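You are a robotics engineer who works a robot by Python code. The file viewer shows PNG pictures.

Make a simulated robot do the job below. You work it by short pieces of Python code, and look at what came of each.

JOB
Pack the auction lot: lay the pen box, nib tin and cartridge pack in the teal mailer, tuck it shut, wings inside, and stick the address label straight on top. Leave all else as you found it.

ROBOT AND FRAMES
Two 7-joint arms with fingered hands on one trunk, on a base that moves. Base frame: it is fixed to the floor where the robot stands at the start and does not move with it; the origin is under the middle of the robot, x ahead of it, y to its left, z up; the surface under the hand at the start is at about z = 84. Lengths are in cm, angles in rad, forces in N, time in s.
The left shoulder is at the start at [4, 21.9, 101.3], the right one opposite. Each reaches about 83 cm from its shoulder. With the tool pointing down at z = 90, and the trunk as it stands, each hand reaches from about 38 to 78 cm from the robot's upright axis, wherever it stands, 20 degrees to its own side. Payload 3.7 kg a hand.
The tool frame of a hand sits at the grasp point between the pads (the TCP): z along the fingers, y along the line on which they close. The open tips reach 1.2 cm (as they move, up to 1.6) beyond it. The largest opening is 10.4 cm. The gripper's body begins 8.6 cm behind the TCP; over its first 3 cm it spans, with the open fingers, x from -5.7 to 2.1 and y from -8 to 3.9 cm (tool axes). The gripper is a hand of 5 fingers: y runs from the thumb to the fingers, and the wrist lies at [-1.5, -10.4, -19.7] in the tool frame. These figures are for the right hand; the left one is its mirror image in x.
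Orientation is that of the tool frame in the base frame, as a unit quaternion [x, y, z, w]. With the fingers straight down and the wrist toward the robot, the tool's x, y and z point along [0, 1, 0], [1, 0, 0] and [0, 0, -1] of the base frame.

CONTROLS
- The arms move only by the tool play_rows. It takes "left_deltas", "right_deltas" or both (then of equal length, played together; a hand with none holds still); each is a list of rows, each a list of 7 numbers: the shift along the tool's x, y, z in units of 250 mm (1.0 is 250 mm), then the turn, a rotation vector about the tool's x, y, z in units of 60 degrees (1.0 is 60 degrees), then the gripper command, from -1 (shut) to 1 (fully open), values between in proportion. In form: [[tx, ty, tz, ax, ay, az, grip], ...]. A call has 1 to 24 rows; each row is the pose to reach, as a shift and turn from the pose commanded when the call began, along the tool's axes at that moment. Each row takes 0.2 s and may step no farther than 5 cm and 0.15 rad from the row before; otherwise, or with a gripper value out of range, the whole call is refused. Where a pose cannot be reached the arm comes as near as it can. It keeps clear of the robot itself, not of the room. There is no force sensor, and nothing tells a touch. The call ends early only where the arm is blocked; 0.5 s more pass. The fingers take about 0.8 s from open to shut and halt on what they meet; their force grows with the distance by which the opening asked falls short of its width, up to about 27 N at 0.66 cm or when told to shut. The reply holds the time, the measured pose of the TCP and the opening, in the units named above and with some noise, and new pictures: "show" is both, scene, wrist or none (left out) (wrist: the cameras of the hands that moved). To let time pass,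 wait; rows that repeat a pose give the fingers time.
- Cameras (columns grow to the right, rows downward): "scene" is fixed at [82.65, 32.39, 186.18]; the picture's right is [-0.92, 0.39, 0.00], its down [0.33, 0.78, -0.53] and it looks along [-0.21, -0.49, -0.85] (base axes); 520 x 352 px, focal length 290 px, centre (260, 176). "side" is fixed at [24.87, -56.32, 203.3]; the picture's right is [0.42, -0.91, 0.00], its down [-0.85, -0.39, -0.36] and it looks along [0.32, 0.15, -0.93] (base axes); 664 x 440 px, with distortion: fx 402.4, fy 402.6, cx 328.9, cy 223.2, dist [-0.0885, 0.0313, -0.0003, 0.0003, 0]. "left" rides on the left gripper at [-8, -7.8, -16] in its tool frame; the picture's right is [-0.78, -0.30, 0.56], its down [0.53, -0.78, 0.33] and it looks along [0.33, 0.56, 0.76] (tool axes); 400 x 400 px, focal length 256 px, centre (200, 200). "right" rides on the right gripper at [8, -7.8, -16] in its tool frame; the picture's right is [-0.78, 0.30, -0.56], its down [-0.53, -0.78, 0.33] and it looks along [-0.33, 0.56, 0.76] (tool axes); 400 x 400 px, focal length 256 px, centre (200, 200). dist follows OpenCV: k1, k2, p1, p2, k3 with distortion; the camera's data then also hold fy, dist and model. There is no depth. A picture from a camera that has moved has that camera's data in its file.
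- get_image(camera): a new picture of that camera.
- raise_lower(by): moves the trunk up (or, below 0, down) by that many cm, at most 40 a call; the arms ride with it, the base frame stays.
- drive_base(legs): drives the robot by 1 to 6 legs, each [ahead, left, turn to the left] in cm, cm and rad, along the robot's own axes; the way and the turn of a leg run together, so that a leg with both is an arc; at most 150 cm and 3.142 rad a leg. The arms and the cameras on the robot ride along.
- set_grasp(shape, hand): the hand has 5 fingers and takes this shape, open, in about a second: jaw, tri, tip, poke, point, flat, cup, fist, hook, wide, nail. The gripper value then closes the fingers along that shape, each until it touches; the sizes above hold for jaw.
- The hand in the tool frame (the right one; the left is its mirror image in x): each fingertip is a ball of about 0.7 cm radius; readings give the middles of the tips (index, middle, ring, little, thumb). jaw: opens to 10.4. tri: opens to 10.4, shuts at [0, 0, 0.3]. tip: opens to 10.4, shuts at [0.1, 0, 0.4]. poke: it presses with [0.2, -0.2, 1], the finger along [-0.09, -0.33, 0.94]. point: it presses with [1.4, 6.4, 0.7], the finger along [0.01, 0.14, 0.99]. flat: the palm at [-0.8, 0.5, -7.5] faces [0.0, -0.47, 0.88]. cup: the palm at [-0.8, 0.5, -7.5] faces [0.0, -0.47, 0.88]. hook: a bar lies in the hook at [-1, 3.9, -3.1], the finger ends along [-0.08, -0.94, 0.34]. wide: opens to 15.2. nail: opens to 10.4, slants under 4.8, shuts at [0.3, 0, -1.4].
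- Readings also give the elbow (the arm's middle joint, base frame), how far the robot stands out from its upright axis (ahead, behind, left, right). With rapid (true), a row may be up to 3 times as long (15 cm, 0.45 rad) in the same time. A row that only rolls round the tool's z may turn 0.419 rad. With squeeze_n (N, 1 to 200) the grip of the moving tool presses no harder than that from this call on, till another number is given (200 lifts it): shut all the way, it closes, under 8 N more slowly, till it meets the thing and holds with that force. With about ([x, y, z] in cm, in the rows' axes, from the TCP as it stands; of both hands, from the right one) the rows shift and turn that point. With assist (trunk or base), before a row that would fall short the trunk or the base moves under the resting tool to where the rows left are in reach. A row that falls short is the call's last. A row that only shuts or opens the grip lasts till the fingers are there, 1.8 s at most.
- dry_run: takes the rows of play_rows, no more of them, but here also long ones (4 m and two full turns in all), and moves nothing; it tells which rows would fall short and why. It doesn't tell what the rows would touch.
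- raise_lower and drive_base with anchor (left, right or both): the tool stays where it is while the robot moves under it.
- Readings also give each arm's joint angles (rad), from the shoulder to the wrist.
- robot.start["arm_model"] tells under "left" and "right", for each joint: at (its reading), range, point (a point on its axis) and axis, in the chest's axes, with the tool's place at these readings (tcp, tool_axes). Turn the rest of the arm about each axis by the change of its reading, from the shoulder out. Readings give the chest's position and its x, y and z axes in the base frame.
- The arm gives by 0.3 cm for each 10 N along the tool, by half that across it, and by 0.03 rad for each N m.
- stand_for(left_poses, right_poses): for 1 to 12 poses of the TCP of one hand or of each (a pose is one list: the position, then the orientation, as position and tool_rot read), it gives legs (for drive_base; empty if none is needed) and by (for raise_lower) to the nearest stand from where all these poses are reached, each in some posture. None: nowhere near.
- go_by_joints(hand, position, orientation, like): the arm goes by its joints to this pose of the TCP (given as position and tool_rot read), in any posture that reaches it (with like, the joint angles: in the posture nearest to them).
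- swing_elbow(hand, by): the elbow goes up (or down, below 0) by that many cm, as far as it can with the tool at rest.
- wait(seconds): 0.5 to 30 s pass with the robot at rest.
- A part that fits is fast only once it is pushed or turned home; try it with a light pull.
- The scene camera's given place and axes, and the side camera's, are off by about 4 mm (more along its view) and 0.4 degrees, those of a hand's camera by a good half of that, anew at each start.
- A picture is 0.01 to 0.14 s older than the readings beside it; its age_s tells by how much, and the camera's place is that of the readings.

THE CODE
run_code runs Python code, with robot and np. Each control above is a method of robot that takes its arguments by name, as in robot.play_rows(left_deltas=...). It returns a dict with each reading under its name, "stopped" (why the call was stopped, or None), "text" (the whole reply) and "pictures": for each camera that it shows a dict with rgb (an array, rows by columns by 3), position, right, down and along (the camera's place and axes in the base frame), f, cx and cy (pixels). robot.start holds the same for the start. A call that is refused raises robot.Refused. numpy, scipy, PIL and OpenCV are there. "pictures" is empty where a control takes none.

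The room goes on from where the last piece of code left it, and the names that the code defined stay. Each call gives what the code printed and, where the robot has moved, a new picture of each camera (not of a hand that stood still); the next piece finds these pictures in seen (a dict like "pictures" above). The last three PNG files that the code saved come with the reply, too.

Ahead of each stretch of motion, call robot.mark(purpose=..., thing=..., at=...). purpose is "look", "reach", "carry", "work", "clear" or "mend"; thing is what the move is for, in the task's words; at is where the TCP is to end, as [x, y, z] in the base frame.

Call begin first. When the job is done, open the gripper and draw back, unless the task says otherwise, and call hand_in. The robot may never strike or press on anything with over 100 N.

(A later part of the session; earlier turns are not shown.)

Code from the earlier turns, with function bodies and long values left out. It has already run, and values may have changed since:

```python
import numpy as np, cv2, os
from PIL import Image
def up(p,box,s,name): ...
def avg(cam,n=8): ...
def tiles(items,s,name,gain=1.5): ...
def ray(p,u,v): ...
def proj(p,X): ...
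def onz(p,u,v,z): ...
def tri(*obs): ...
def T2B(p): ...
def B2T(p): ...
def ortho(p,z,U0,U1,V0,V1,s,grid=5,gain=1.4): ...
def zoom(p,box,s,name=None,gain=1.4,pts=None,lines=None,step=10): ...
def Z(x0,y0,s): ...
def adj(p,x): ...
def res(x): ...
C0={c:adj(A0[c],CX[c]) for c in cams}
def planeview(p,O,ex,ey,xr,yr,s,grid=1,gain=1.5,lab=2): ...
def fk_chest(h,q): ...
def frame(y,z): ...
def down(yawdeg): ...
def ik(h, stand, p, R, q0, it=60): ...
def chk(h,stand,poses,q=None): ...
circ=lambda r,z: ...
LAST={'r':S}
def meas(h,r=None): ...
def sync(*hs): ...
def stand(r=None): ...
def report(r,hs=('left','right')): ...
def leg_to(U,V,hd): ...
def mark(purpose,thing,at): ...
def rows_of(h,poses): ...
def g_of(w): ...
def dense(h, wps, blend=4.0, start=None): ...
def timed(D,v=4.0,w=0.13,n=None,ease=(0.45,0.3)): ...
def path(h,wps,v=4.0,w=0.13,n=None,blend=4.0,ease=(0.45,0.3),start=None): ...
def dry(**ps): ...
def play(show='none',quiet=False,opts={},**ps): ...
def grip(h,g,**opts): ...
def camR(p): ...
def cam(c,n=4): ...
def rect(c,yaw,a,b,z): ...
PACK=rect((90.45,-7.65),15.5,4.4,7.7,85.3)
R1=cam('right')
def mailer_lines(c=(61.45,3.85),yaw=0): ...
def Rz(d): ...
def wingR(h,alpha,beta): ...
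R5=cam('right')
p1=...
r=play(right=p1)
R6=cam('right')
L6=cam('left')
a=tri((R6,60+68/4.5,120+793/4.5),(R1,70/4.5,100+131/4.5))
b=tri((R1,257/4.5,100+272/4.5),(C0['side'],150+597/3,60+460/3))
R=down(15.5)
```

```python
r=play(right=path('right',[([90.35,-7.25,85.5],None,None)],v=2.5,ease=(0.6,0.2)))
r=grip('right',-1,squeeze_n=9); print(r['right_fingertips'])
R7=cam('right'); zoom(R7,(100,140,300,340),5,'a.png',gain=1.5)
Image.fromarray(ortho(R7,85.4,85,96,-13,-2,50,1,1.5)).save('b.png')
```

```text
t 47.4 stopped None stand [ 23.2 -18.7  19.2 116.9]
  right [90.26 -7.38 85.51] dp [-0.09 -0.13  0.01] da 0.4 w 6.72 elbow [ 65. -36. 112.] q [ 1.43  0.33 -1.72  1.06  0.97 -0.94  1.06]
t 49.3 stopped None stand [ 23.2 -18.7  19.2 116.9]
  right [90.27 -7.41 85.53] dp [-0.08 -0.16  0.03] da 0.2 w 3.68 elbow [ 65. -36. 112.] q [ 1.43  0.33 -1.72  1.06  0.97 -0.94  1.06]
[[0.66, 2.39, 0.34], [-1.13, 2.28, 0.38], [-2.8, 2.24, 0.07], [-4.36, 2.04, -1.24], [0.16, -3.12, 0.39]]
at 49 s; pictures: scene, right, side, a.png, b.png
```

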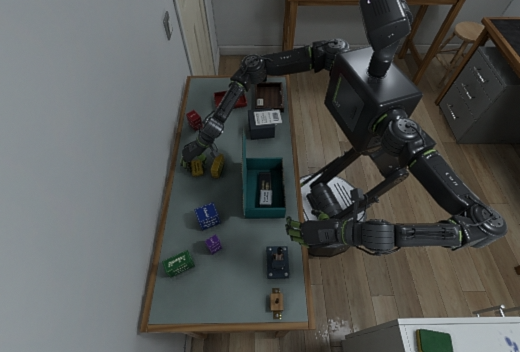

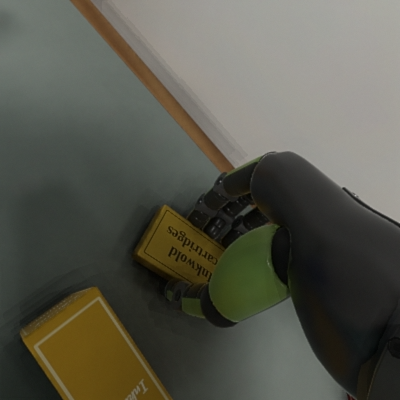

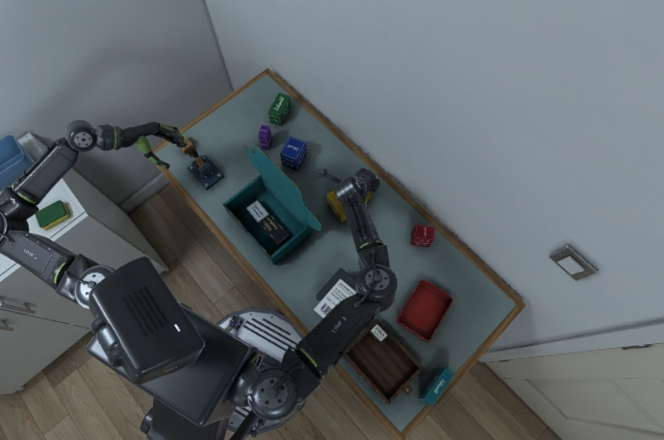

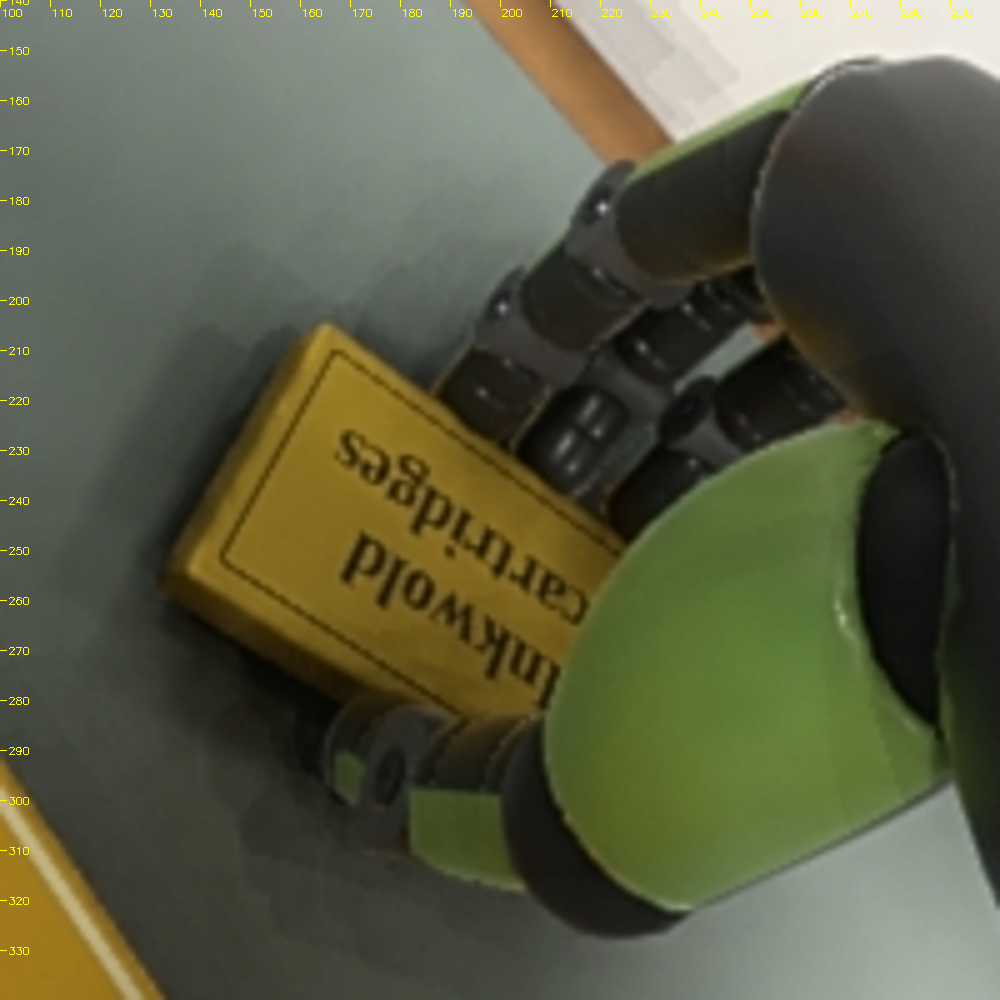

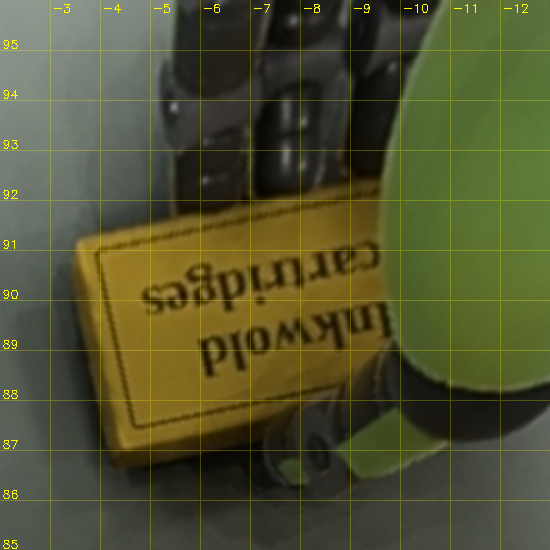

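```python
mark('carry','cartridge pack',[61.7,0.8,88.1])
p1=path('right',[([90.3,-7.3,97],None,None),([87,-11,104],None,None),([76,-18,111],down(13),None),([62,-16,110.5],down(8),None),([60.4,-4,105],down(3),None),([61.5,0.85,98],down(3),None),([61.75,0.85,88.1],None,None)],blend=5,v=4.7,ease=(0.3,0.12))
print(len(p1))
if dry(right=p1):
    r=play(right=p1); print(r['right_fingertips'])
    R8=cam('right'); zoom(R8,(60,120,320,380),4.2,'a.png',gain=1.8,lines=[rect((61.3,3.9),90,16.3,4.5,86.7),rect((61.3,0.5),0,4.3,7.6,88)],step=20)
    L8=cam('left'); zoom(L8,(220,160,400,340),5,'c.png',gain=1.5)
```

```text
20
20 rows; every row is in reach
t 53.8 stopped None stand [ 23.1 -18.5  19.2 117.4]
  right [61.64  0.72 88.05] dp [-0.11 -0.13 -0.05] da 0.4 w 3.56 elbow [ 64. -26. 118.] q [ 1.62  0.01 -1.93  1.78  0.98 -1.54  2.16]
[[0.66, 2.27, 0.37], [-1.13, 2.28, 0.38], [-2.8, 2.24, 0.07], [-4.3, 2.0, -1.12], [-0.14, -3.09, 0.27]]
at 54 s; pictures: scene, right, side, a.png, c.png
```

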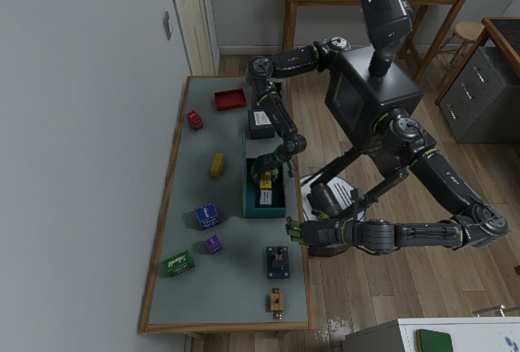

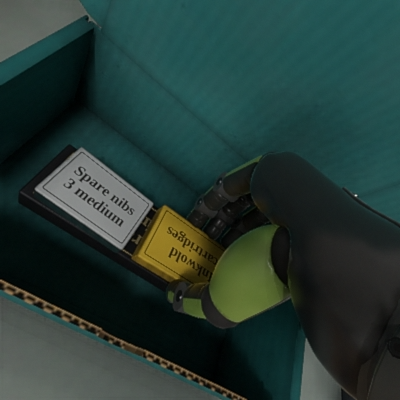

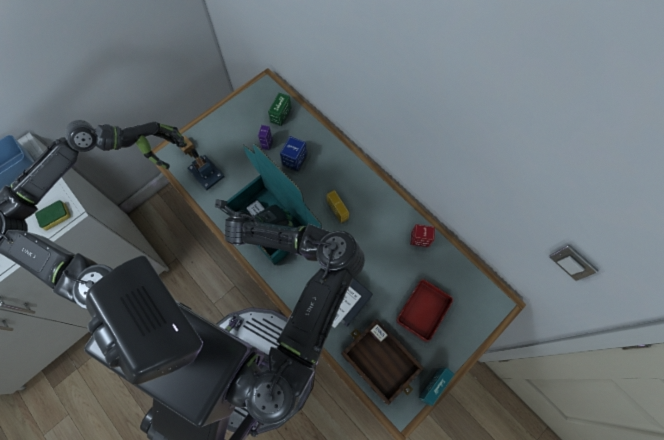

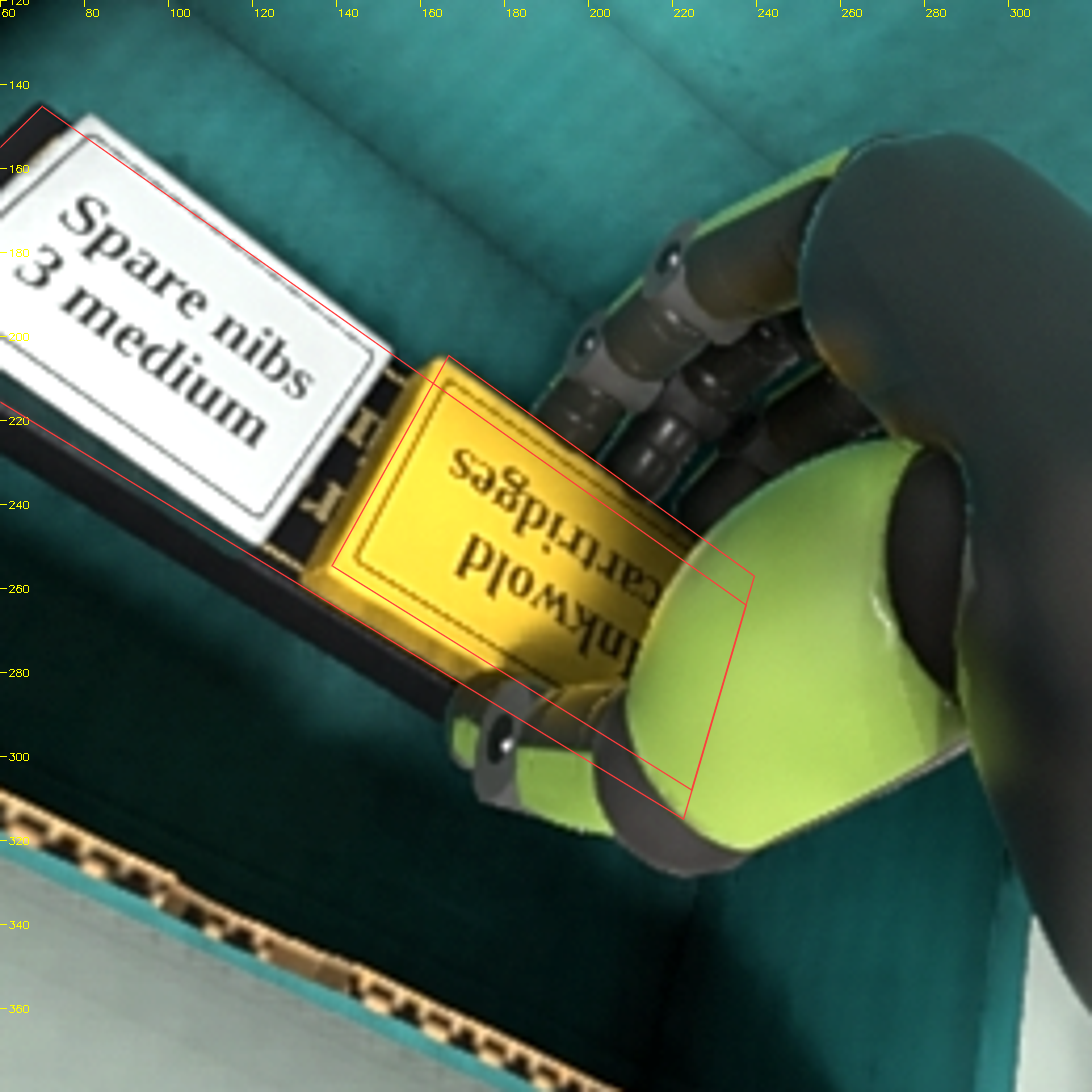

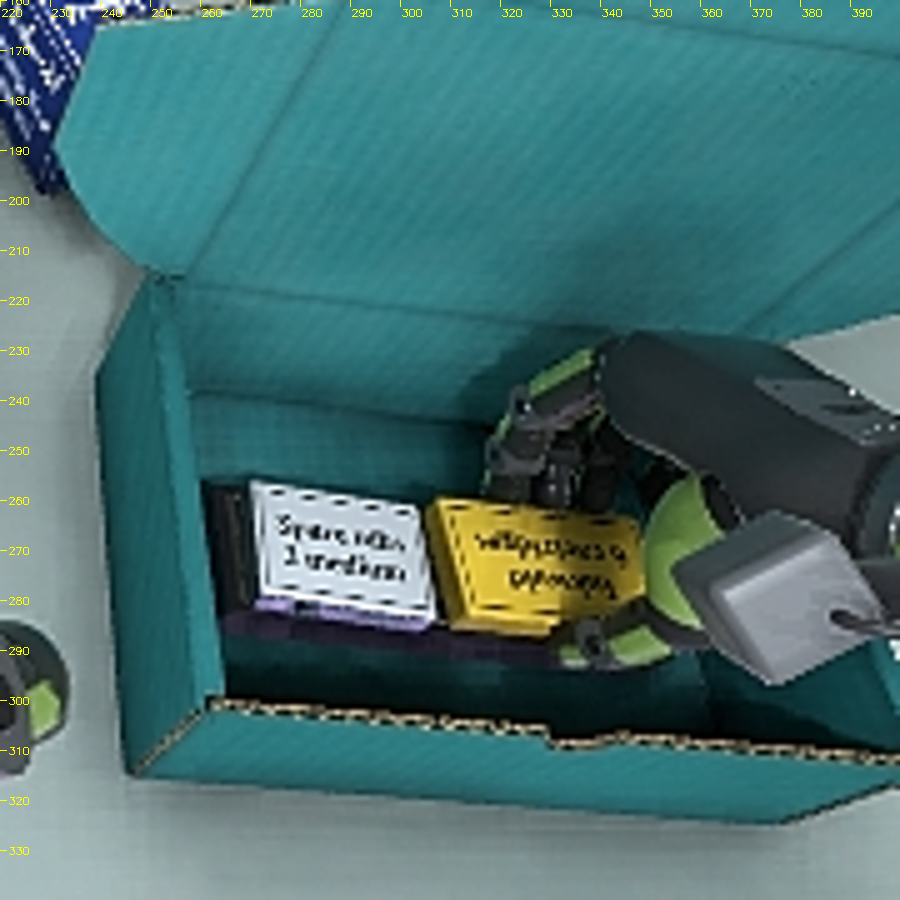

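```python
mark('clear','cartridge pack',[60,0,115])
r=grip('right',g_of(6.2))
p1=path('right',[([61.5,0.8,97],None,None),([60.5,-1,116],down(12),g_of(4.5))],blend=5,v=4.6,ease=(0.35,0.3))
if dry(right=p1):
    r=play(right=p1)
    mark('reach','tuck flap',[69.1,3.9,111.7])
    r=robot.drive_base(legs=[leg_to(12.5,3.9,0)]); LAST['r']=r; sync(); report(r)
MB=dict(U=61.45,V=3.95,yaw=0.0,th=90.9,wl=0.0,wr=0.0,tk=0.0)
LL,HW,TT,TW=14.3,10.4,6.7,9.9
WING=np.array([(0.2,0),(0.35,1),(1.2,2.6),(2.8,4.3),(4.4,5.5),(6.0,6.4),(11.3,6.4),(13.65,0)])
def lidframe(m):
    Rb=Rz(m['yaw']); H=np.array([m['U'],m['V'],91.65])+Rb@[7.3,0,0]; th=np.radians(m['th'])
    return H,Rb@[-np.cos(th),0,np.sin(th)],Rb@[0,1,0],Rb@[np.sin(th),0,np.cos(th)]   # hinge, along lid, left, outer normal
def wingpt(m,h,s,w,n=0):
    H,es,ev,en=lidframe(m); sg=1 if h=='left' else -1; f=np.radians(m['wl' if h=='left' else 'wr'])
    return H+s*es+sg*HW*ev+w*(sg*ev*np.cos(f)-en*np.sin(f))+n*(en*np.cos(f)+sg*ev*np.sin(f))
def tuckpt(m,v,t,n=0):
    H,es,ev,en=lidframe(m); f=np.radians(m['tk'])
    return H+LL*es+v*ev+t*(es*np.cos(f)-en*np.sin(f))+n*(en*np.cos(f)+es*np.sin(f))
def lidpt(m,s,v,n=0):
    H,es,ev,en=lidframe(m); return H+s*es+v*ev+n*en
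def model(m,box=True):
    L=[[lidpt(m,s,v) for s,v in [(0,HW),(LL,HW),(LL,-HW),(0,-HW),(0,HW)]]]
    for h in ('left','right'): L.append([wingpt(m,h,s,w) for s,w in WING])
    L.append([tuckpt(m,v,t) for v,t in [(TW,0),(TW,TT-2),(TW-.6,TT-.6),(TW-2,TT),(2-TW,TT),(.6-TW,TT-.6),(-TW,TT-2),(-TW,0)]])
    L=[T2B(np.array(x)) for x in L]
    if box: L+=[rect((m['U'],m['V']),m['yaw'],14.8,23.1,91.8),rect((m['U'],m['V']),m['yaw'],14.8,23.1,84.1)]
    return L
def views(m,name='a.png',lines=True,hands=('left','right')):
    global V_
    V_={c:cam(c) for c in ['side','scene',*hands]}
    L=model(m) if lines else None
    a=zoom(V_['side'],(205,125,345,280),4.2,gain=1.6,lines=L,step=20); b=zoom(V_['scene'],(205,115,320,235),651/120,gain=1.8,lines=L,step=20)
    n=min(len(a),len(b)); Image.fromarray(np.hstack([a[:n],b[:n]])).save(name)
    for c,nm in zip(hands,['b.png','c.png']): zoom(V_[c],(0,0,400,400),2.6,nm,gain=1.4,lines=L,step=20)
views(MB)
```

```text
t 54.9 stopped None stand [ 23.1 -18.5  19.2 117.4]
  right [61.59  0.72 88.05] dp [-0.16 -0.13 -0.05] da 0.4 w 6.33 elbow [ 64. -26. 118.] q [ 1.62  0.01 -1.93  1.78  0.98 -1.54  2.16]
9 rows; every row is in reach
t 57.2 stopped None stand [ 23.2 -18.7  19.2 117.3]
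  right [ 60.42  -1.13 116.23] dp [-0.08 -0.13  0.23] da 0.2 w 4.47 elbow [ 61. -33. 134.] q [ 2.11  0.17 -1.49  1.79  1.49 -1.72  1.71]
t 59.8 stopped None stand [ 12.6   3.3   0.2 117.3]
  left [ 54.15  37.08 109.91] dp [0. 0. 0.] da 0.0 w 6.02 elbow [ 15.  57. 118.] q [ 1.56  1.67 -1.36  1.92  2.15 -0.9   0.4 ]
  right [ 53.5    7.96 116.23] dp [0. 0. 0.] da 0.0 w 4.49 elbow [ 43. -22. 134.] q [ 2.11  0.17 -1.49  1.78  1.49 -1.73  1.71]
at 60 s; pictures: scene, right, left, side, a.png, b.png, c.png
```

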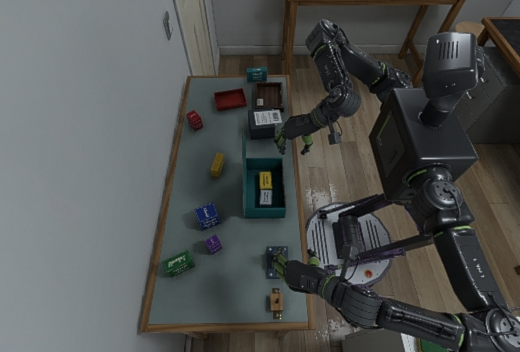

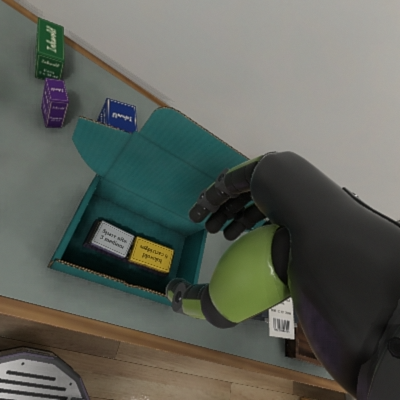

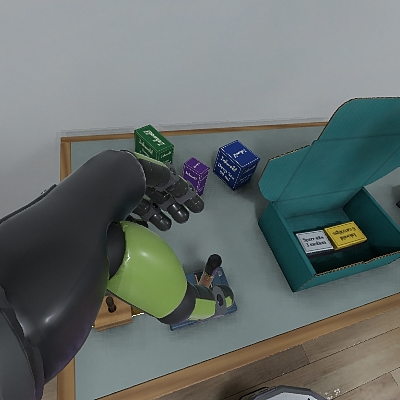

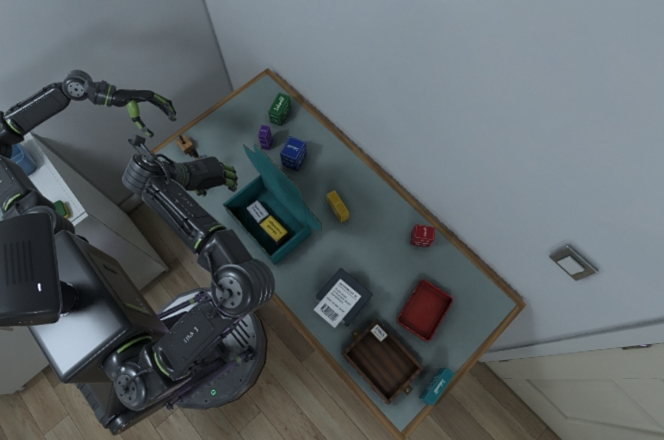

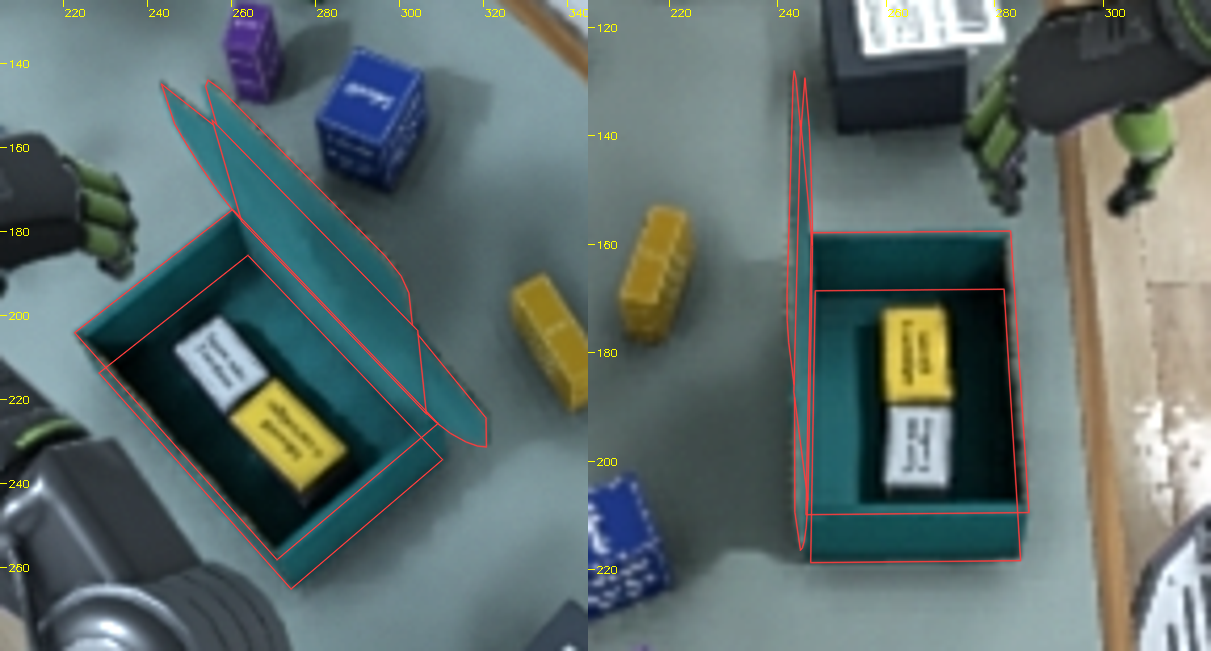

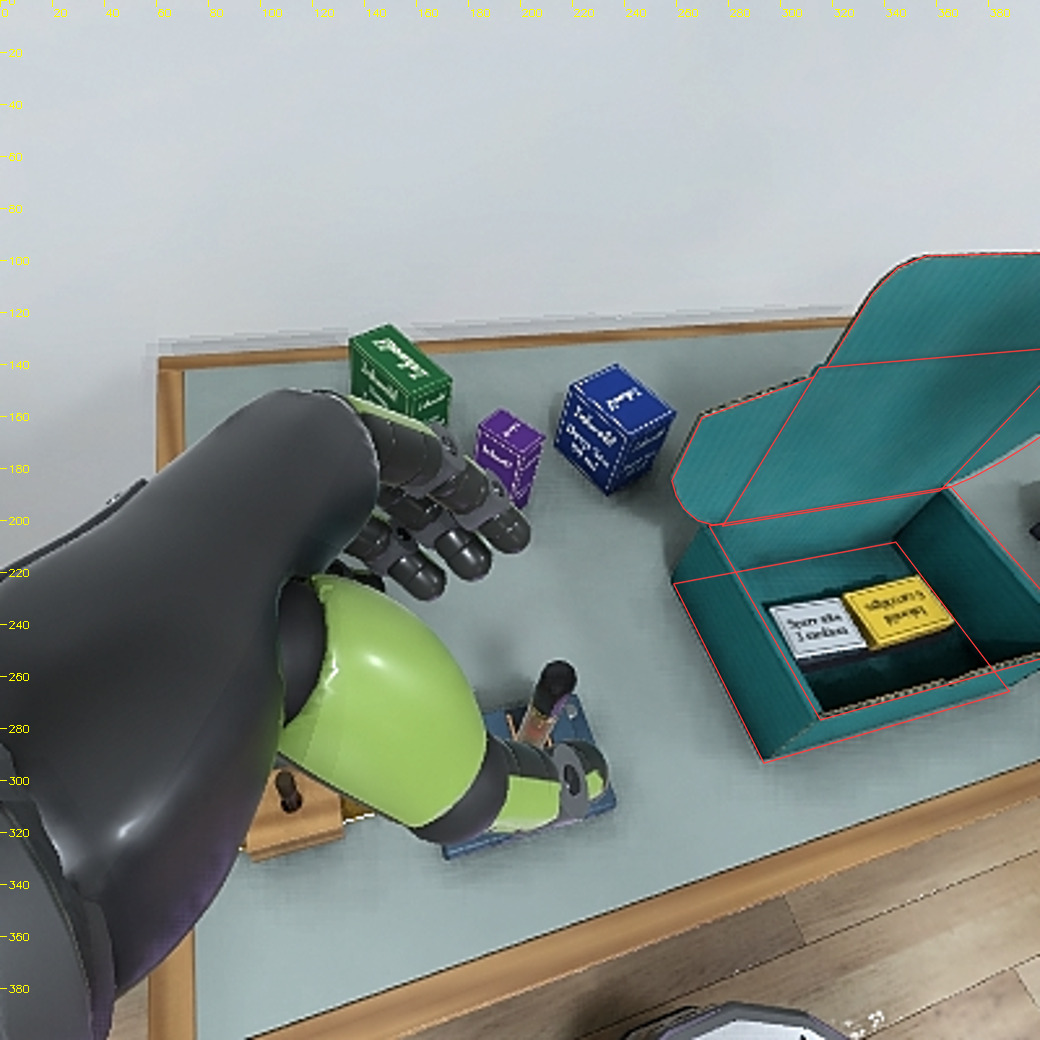

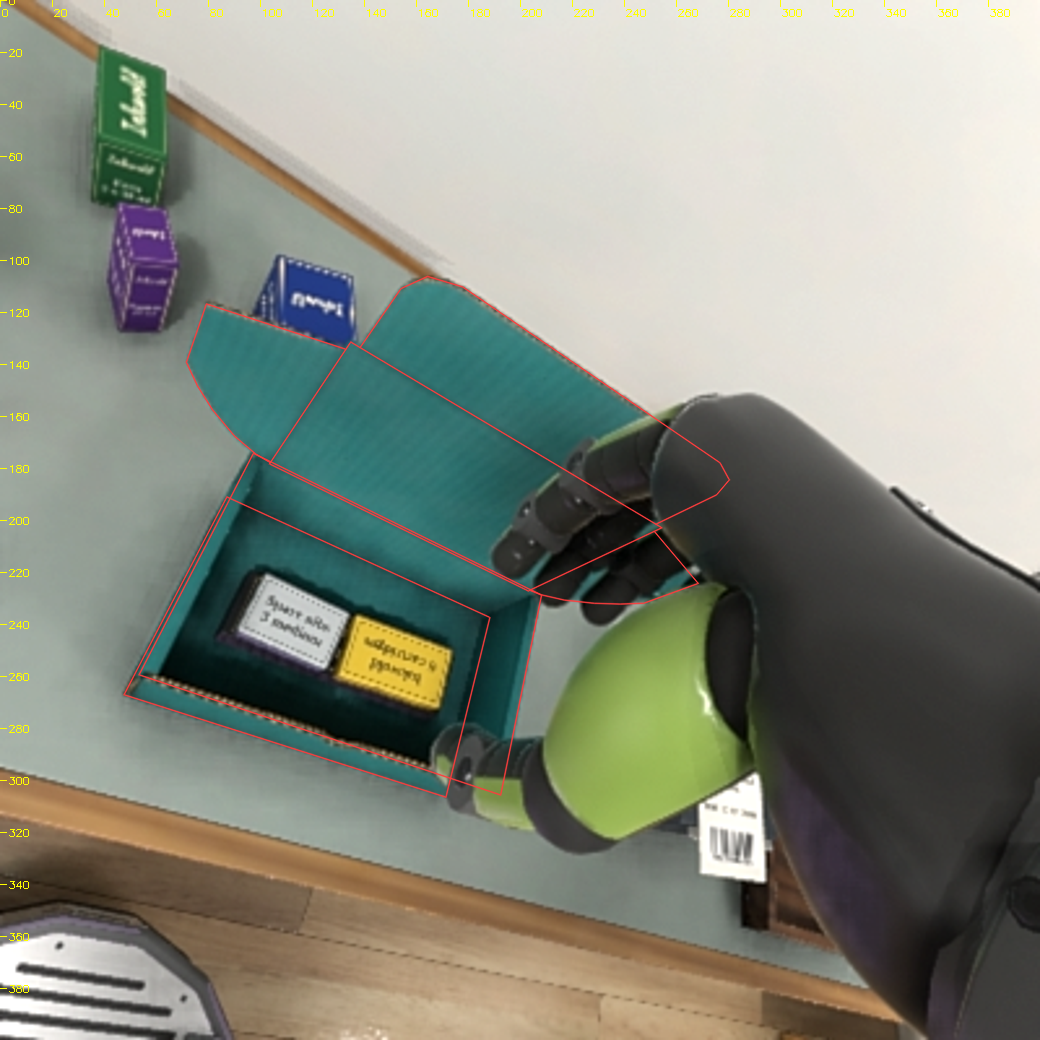

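```python
def tuckR(g):
    g=np.radians(g); return frame([np.cos(g),0,np.sin(g)],[np.sin(g),0,-np.cos(g)])
def tuck_pinch(phi,gam,t=5.3,v=0.5):
    R=tuckR(gam); return tuckpt(dict(MB,tk=phi),v,t)-0.35*R[:,2],R
def tuck_push(phi,gam,w,t=5.3,v=0.5):
    R=tuckR(gam); return tuckpt(dict(MB,tk=phi),v,t,0.85)-R@[0,w/2+0.7,0.4],R
P0,Rr=tuck_pinch(0,0); print(P0)
p1=path('right',[([P0[0]-2,P0[1],117],Rr,None),([P0[0],P0[1],115.5],Rr,None),(P0,Rr,None)],blend=2,v=3.5,ease=(0.45,0.2))
gam=lambda f: np.interp(f,[0,45,85,125],[0,45,72,75])
fold=[(*tuck_pinch(f,gam(f)),-1) for f in np.linspace(0,85,14)[1:]]
push=[(*tuck_push(f,gam(f),w),g_of(w)) for f,w in [(91,1.5),(98,2.6),(105,3.5),(112,3.5),(119,3.5),(123,3.5),(125,3.5)]]
print(np.array([p for p,_,_ in p1]).round(1).tolist())
if dry(right=p1+fold+push):
    r=play(right=p1); r=grip('right',-1,squeeze_n=10); print(r['right_fingertips']); views(MB)
```

```text
[ 69.06   4.45 111.6 ]
[[54.9, 7.6, 116.3], [57.2, 7.0, 116.4], [60.0, 6.3, 116.6], [62.9, 5.5, 116.8], [65.8, 4.8, 116.9], [68.4, 4.5, 115.9], [69.1, 4.4, 113.6], [69.1, 4.4, 112.1], [69.1, 4.4, 111.6]]
29 rows; every row is in reach
t 61.9 stopped None stand [ 12.7   3.4   0.2 117.2]
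  right [ 68.99   4.29 111.71] dp [-0.07 -0.16  0.11] da 0.3 w 4.49 elbow [ 46. -24. 128.] q [ 1.92  0.22 -1.6   1.41  1.3  -1.44  1.21]
t 64.0 stopped None stand [ 12.7   3.4   0.2 117.2]
  right [ 68.98   4.29 111.74] dp [-0.08 -0.16  0.14] da 0.3 w 0.04 elbow [ 46. -24. 128.] q [ 1.92  0.22 -1.6   1.4   1.3  -1.44  1.21]
[[0.64, 0.32, 0.38], [-1.17, 0.4, 0.27], [-2.78, 0.34, 0.07], [-4.34, 0.27, -1.27], [0.04, -1.15, 0.29]]
at 64 s; pictures: scene, right, side, a.png, b.png, c.png
```

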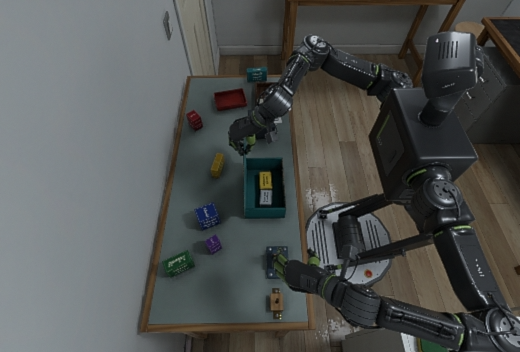

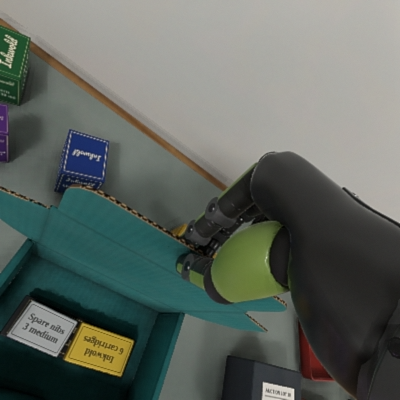

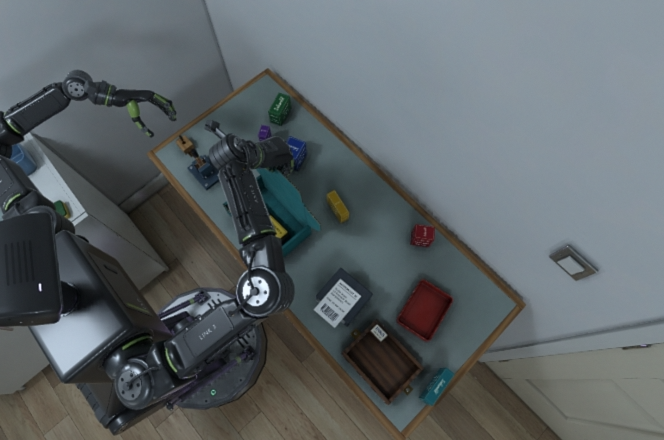

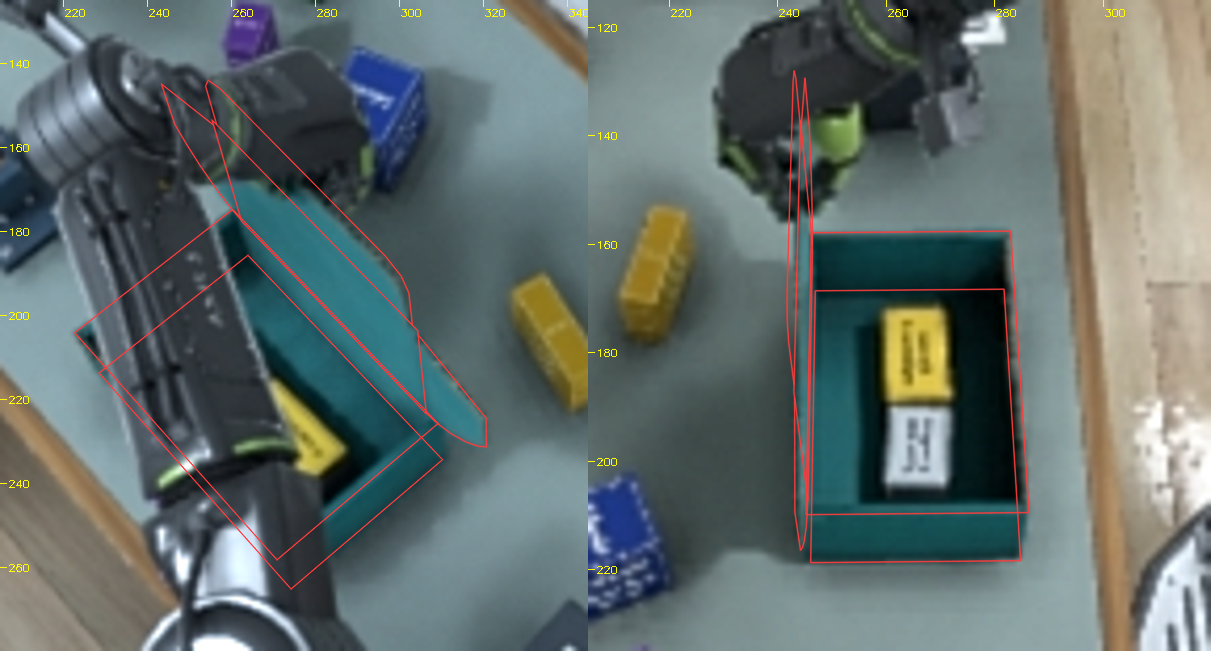

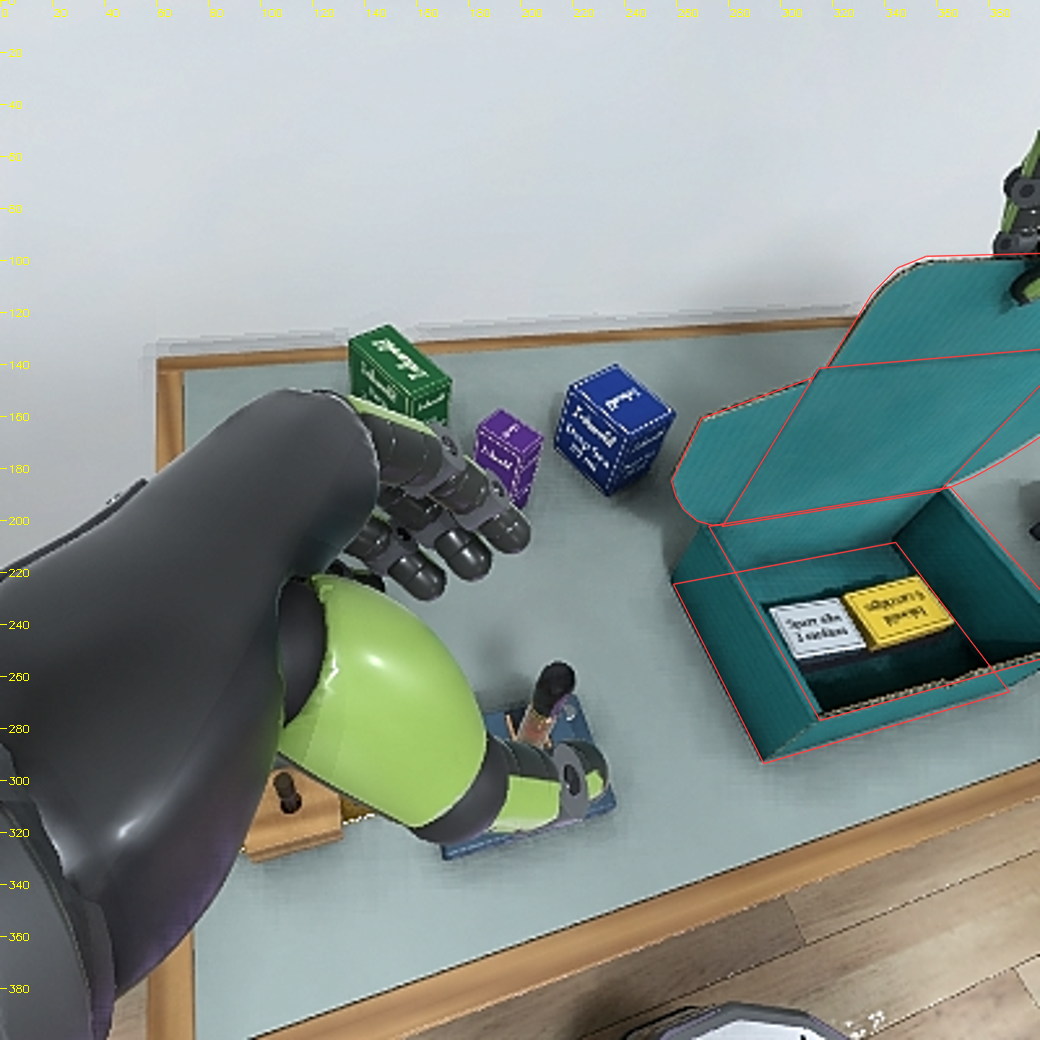

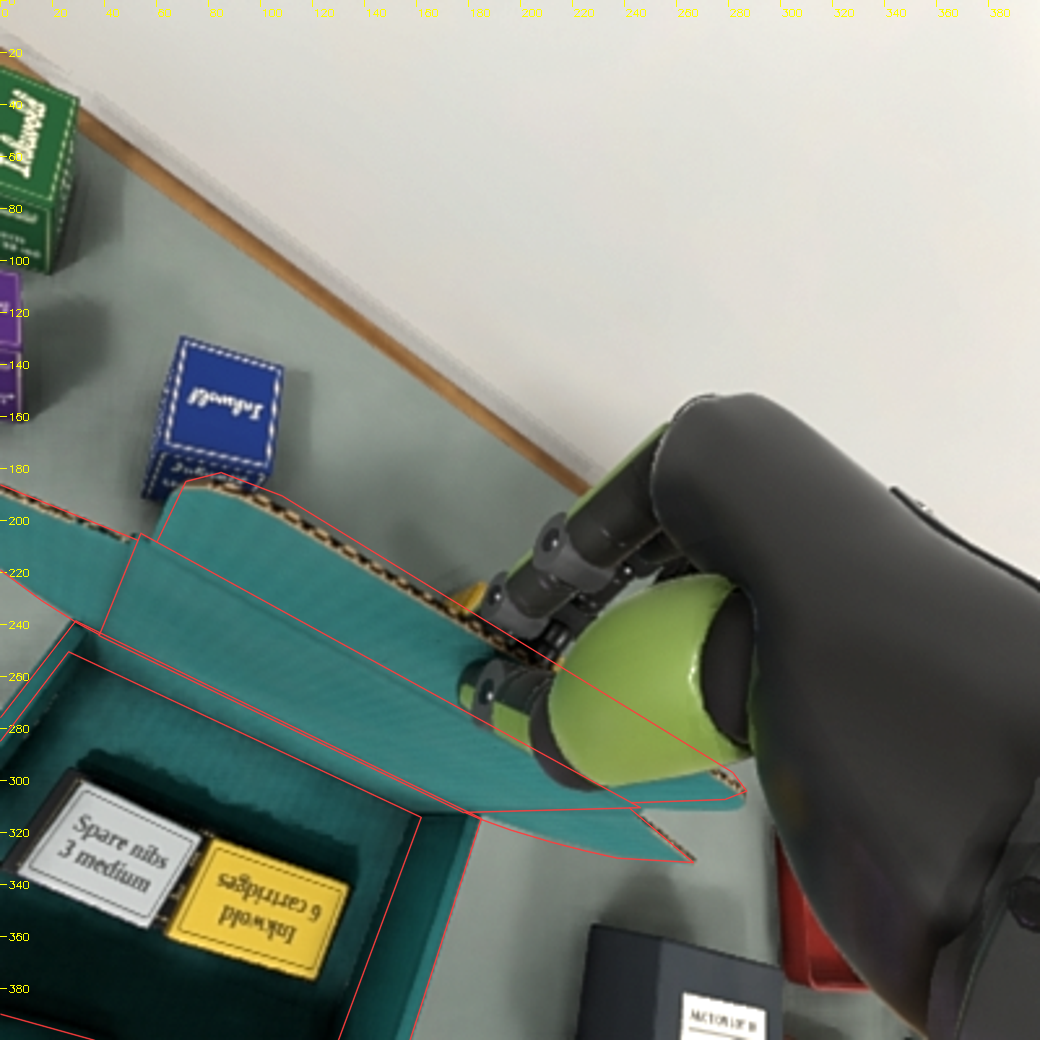

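```python
def tuck_pinch(phi,gam,t=5.32,v=0.5):
    R=tuckR(gam); return tuckpt(dict(MB,tk=phi),v,t)-R@[0,-0.4,0.35],R
mark('work','tuck flap',tuck_pinch(85,72)[0])
gam=lambda f: np.interp(f,[4,45,85,125],[0,45,72,75])
fold=[(*tuck_pinch(f,gam(f)),-1) for f in [7,12,18,25,32,39,46,54,62,70,77,82,85]]
r=play(right=fold); print(r['right_fingertips']); views(dict(MB,tk=85))
```

```text
t 67.1 stopped None stand [ 12.4   3.4   0.2 117.1]
  right [ 63.24   4.55 107.34] dp [-0.23  0.1   0.36] da 0.4 w 0.04 elbow [ 48. -25. 113.] q [ 1.46  0.24 -1.96  2.04 -0.54 -1.94  1.78]
[[0.64, 0.32, 0.38], [-0.97, 0.39, 0.27], [-2.78, 0.34, 0.07], [-4.11, 0.1, -1.17], [0.18, -0.95, 0.23]]
at 67 s; pictures: scene, right, side, a.png, b.png, c.png
```

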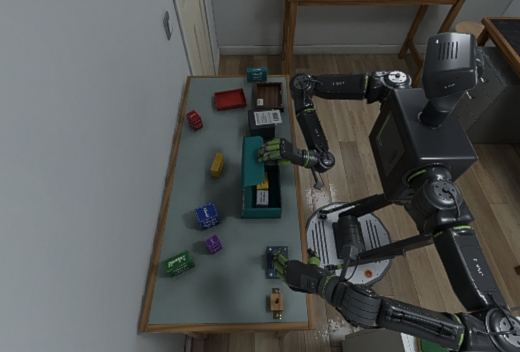

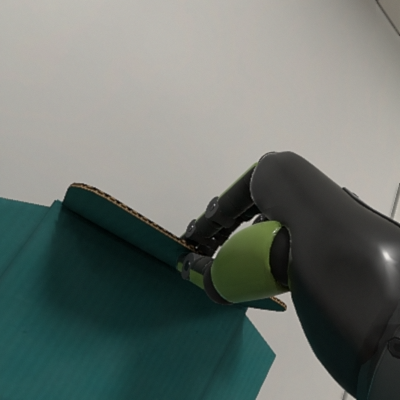

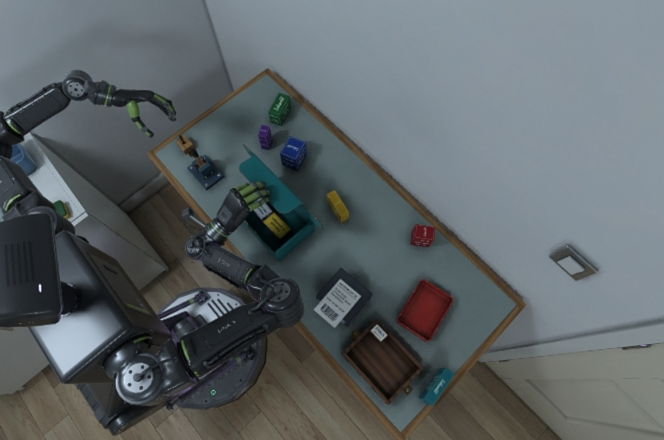

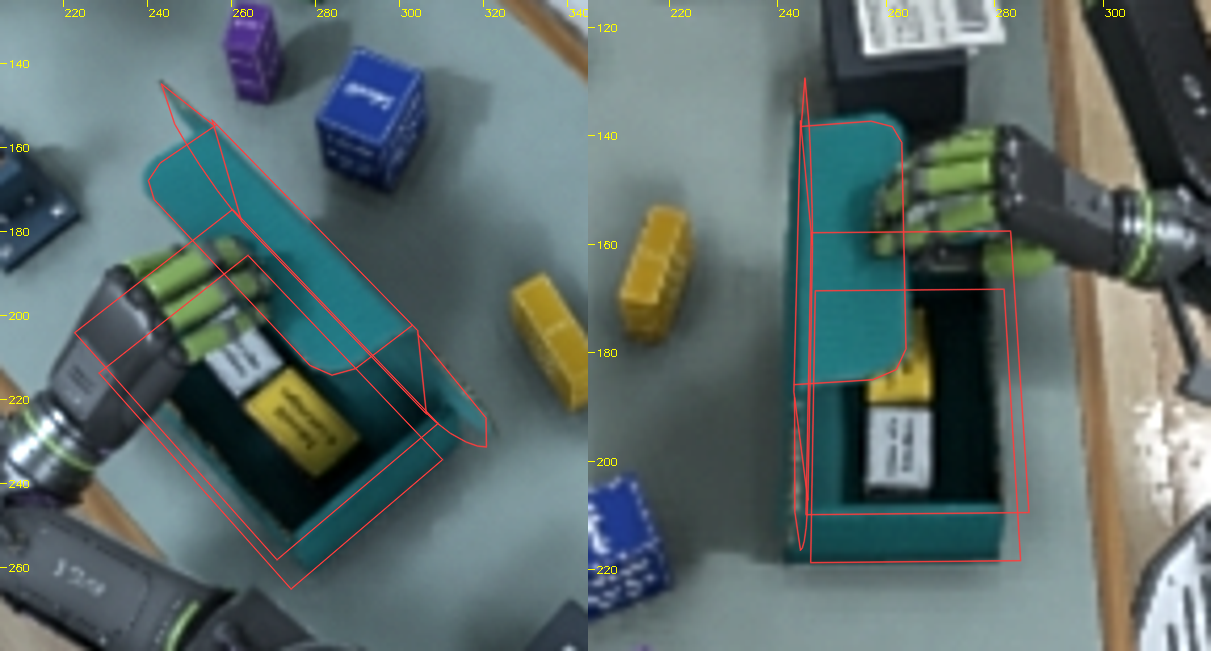

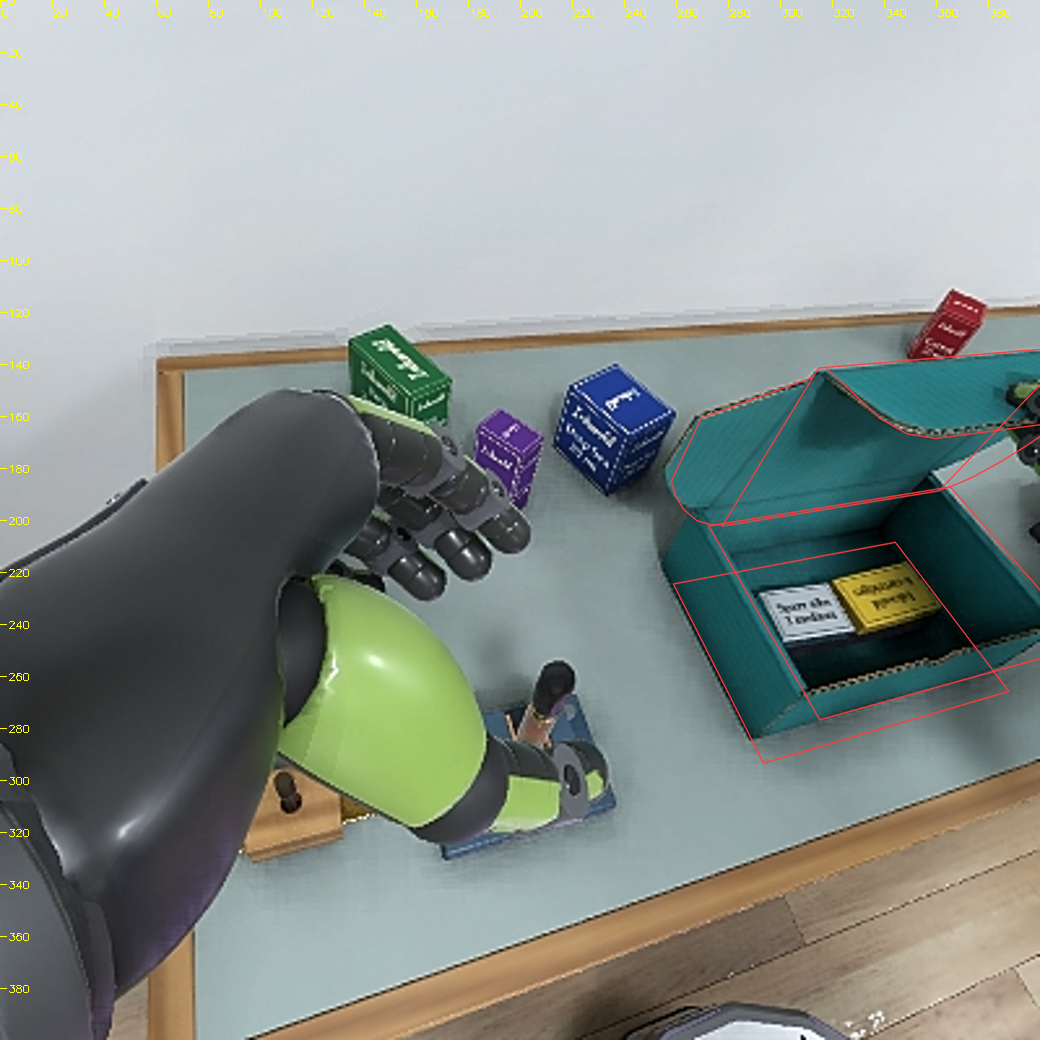

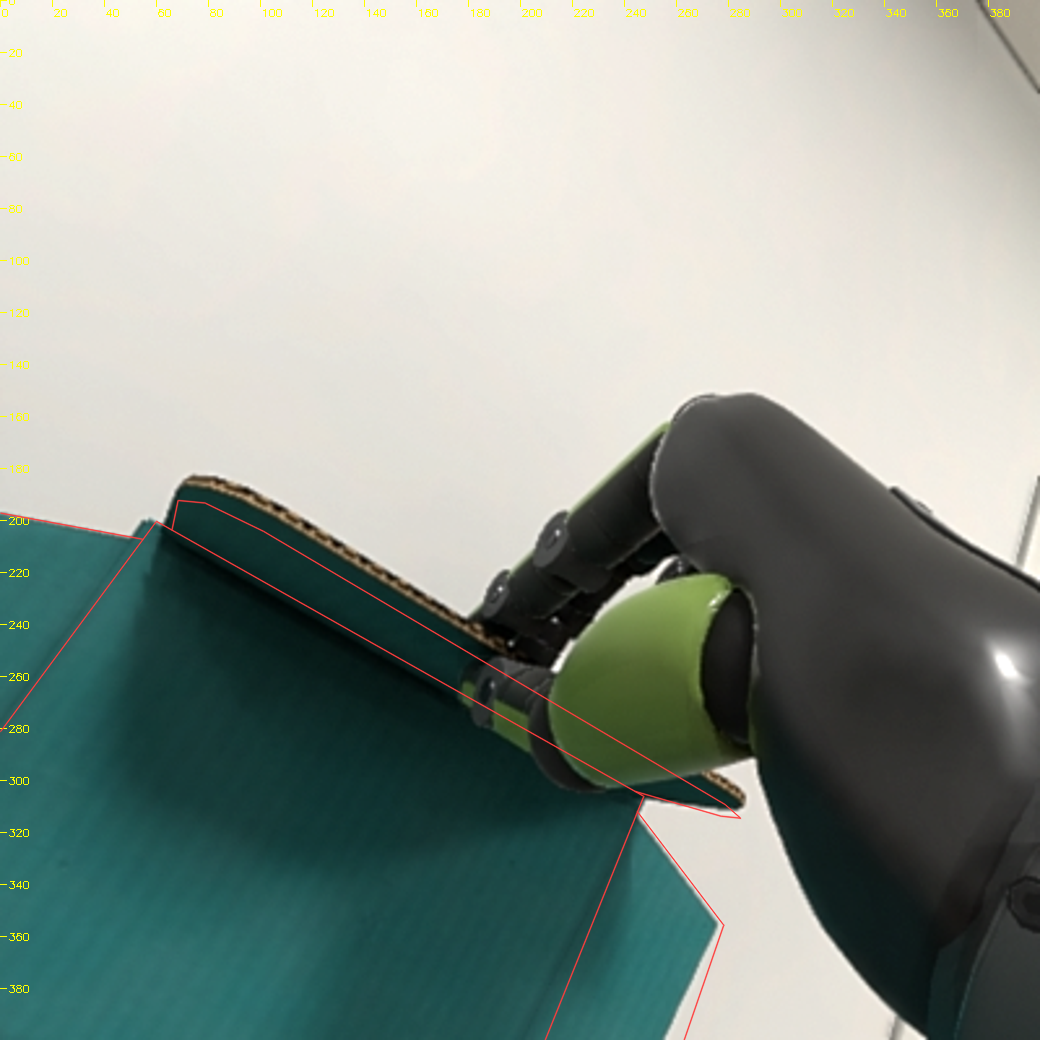

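```python
from scipy.optimize import minimize
from scipy.ndimage import map_coordinates, gaussian_filter
from matplotlib.path import Path as _P
```

```text
Traceback (most recent call last):
  File "code33", line 4, in <module>
    from matplotlib.path import Path as _P
ModuleNotFoundError: No module named 'matplotlib'
at 67 s; pictures: none, as the robot has not moved
```

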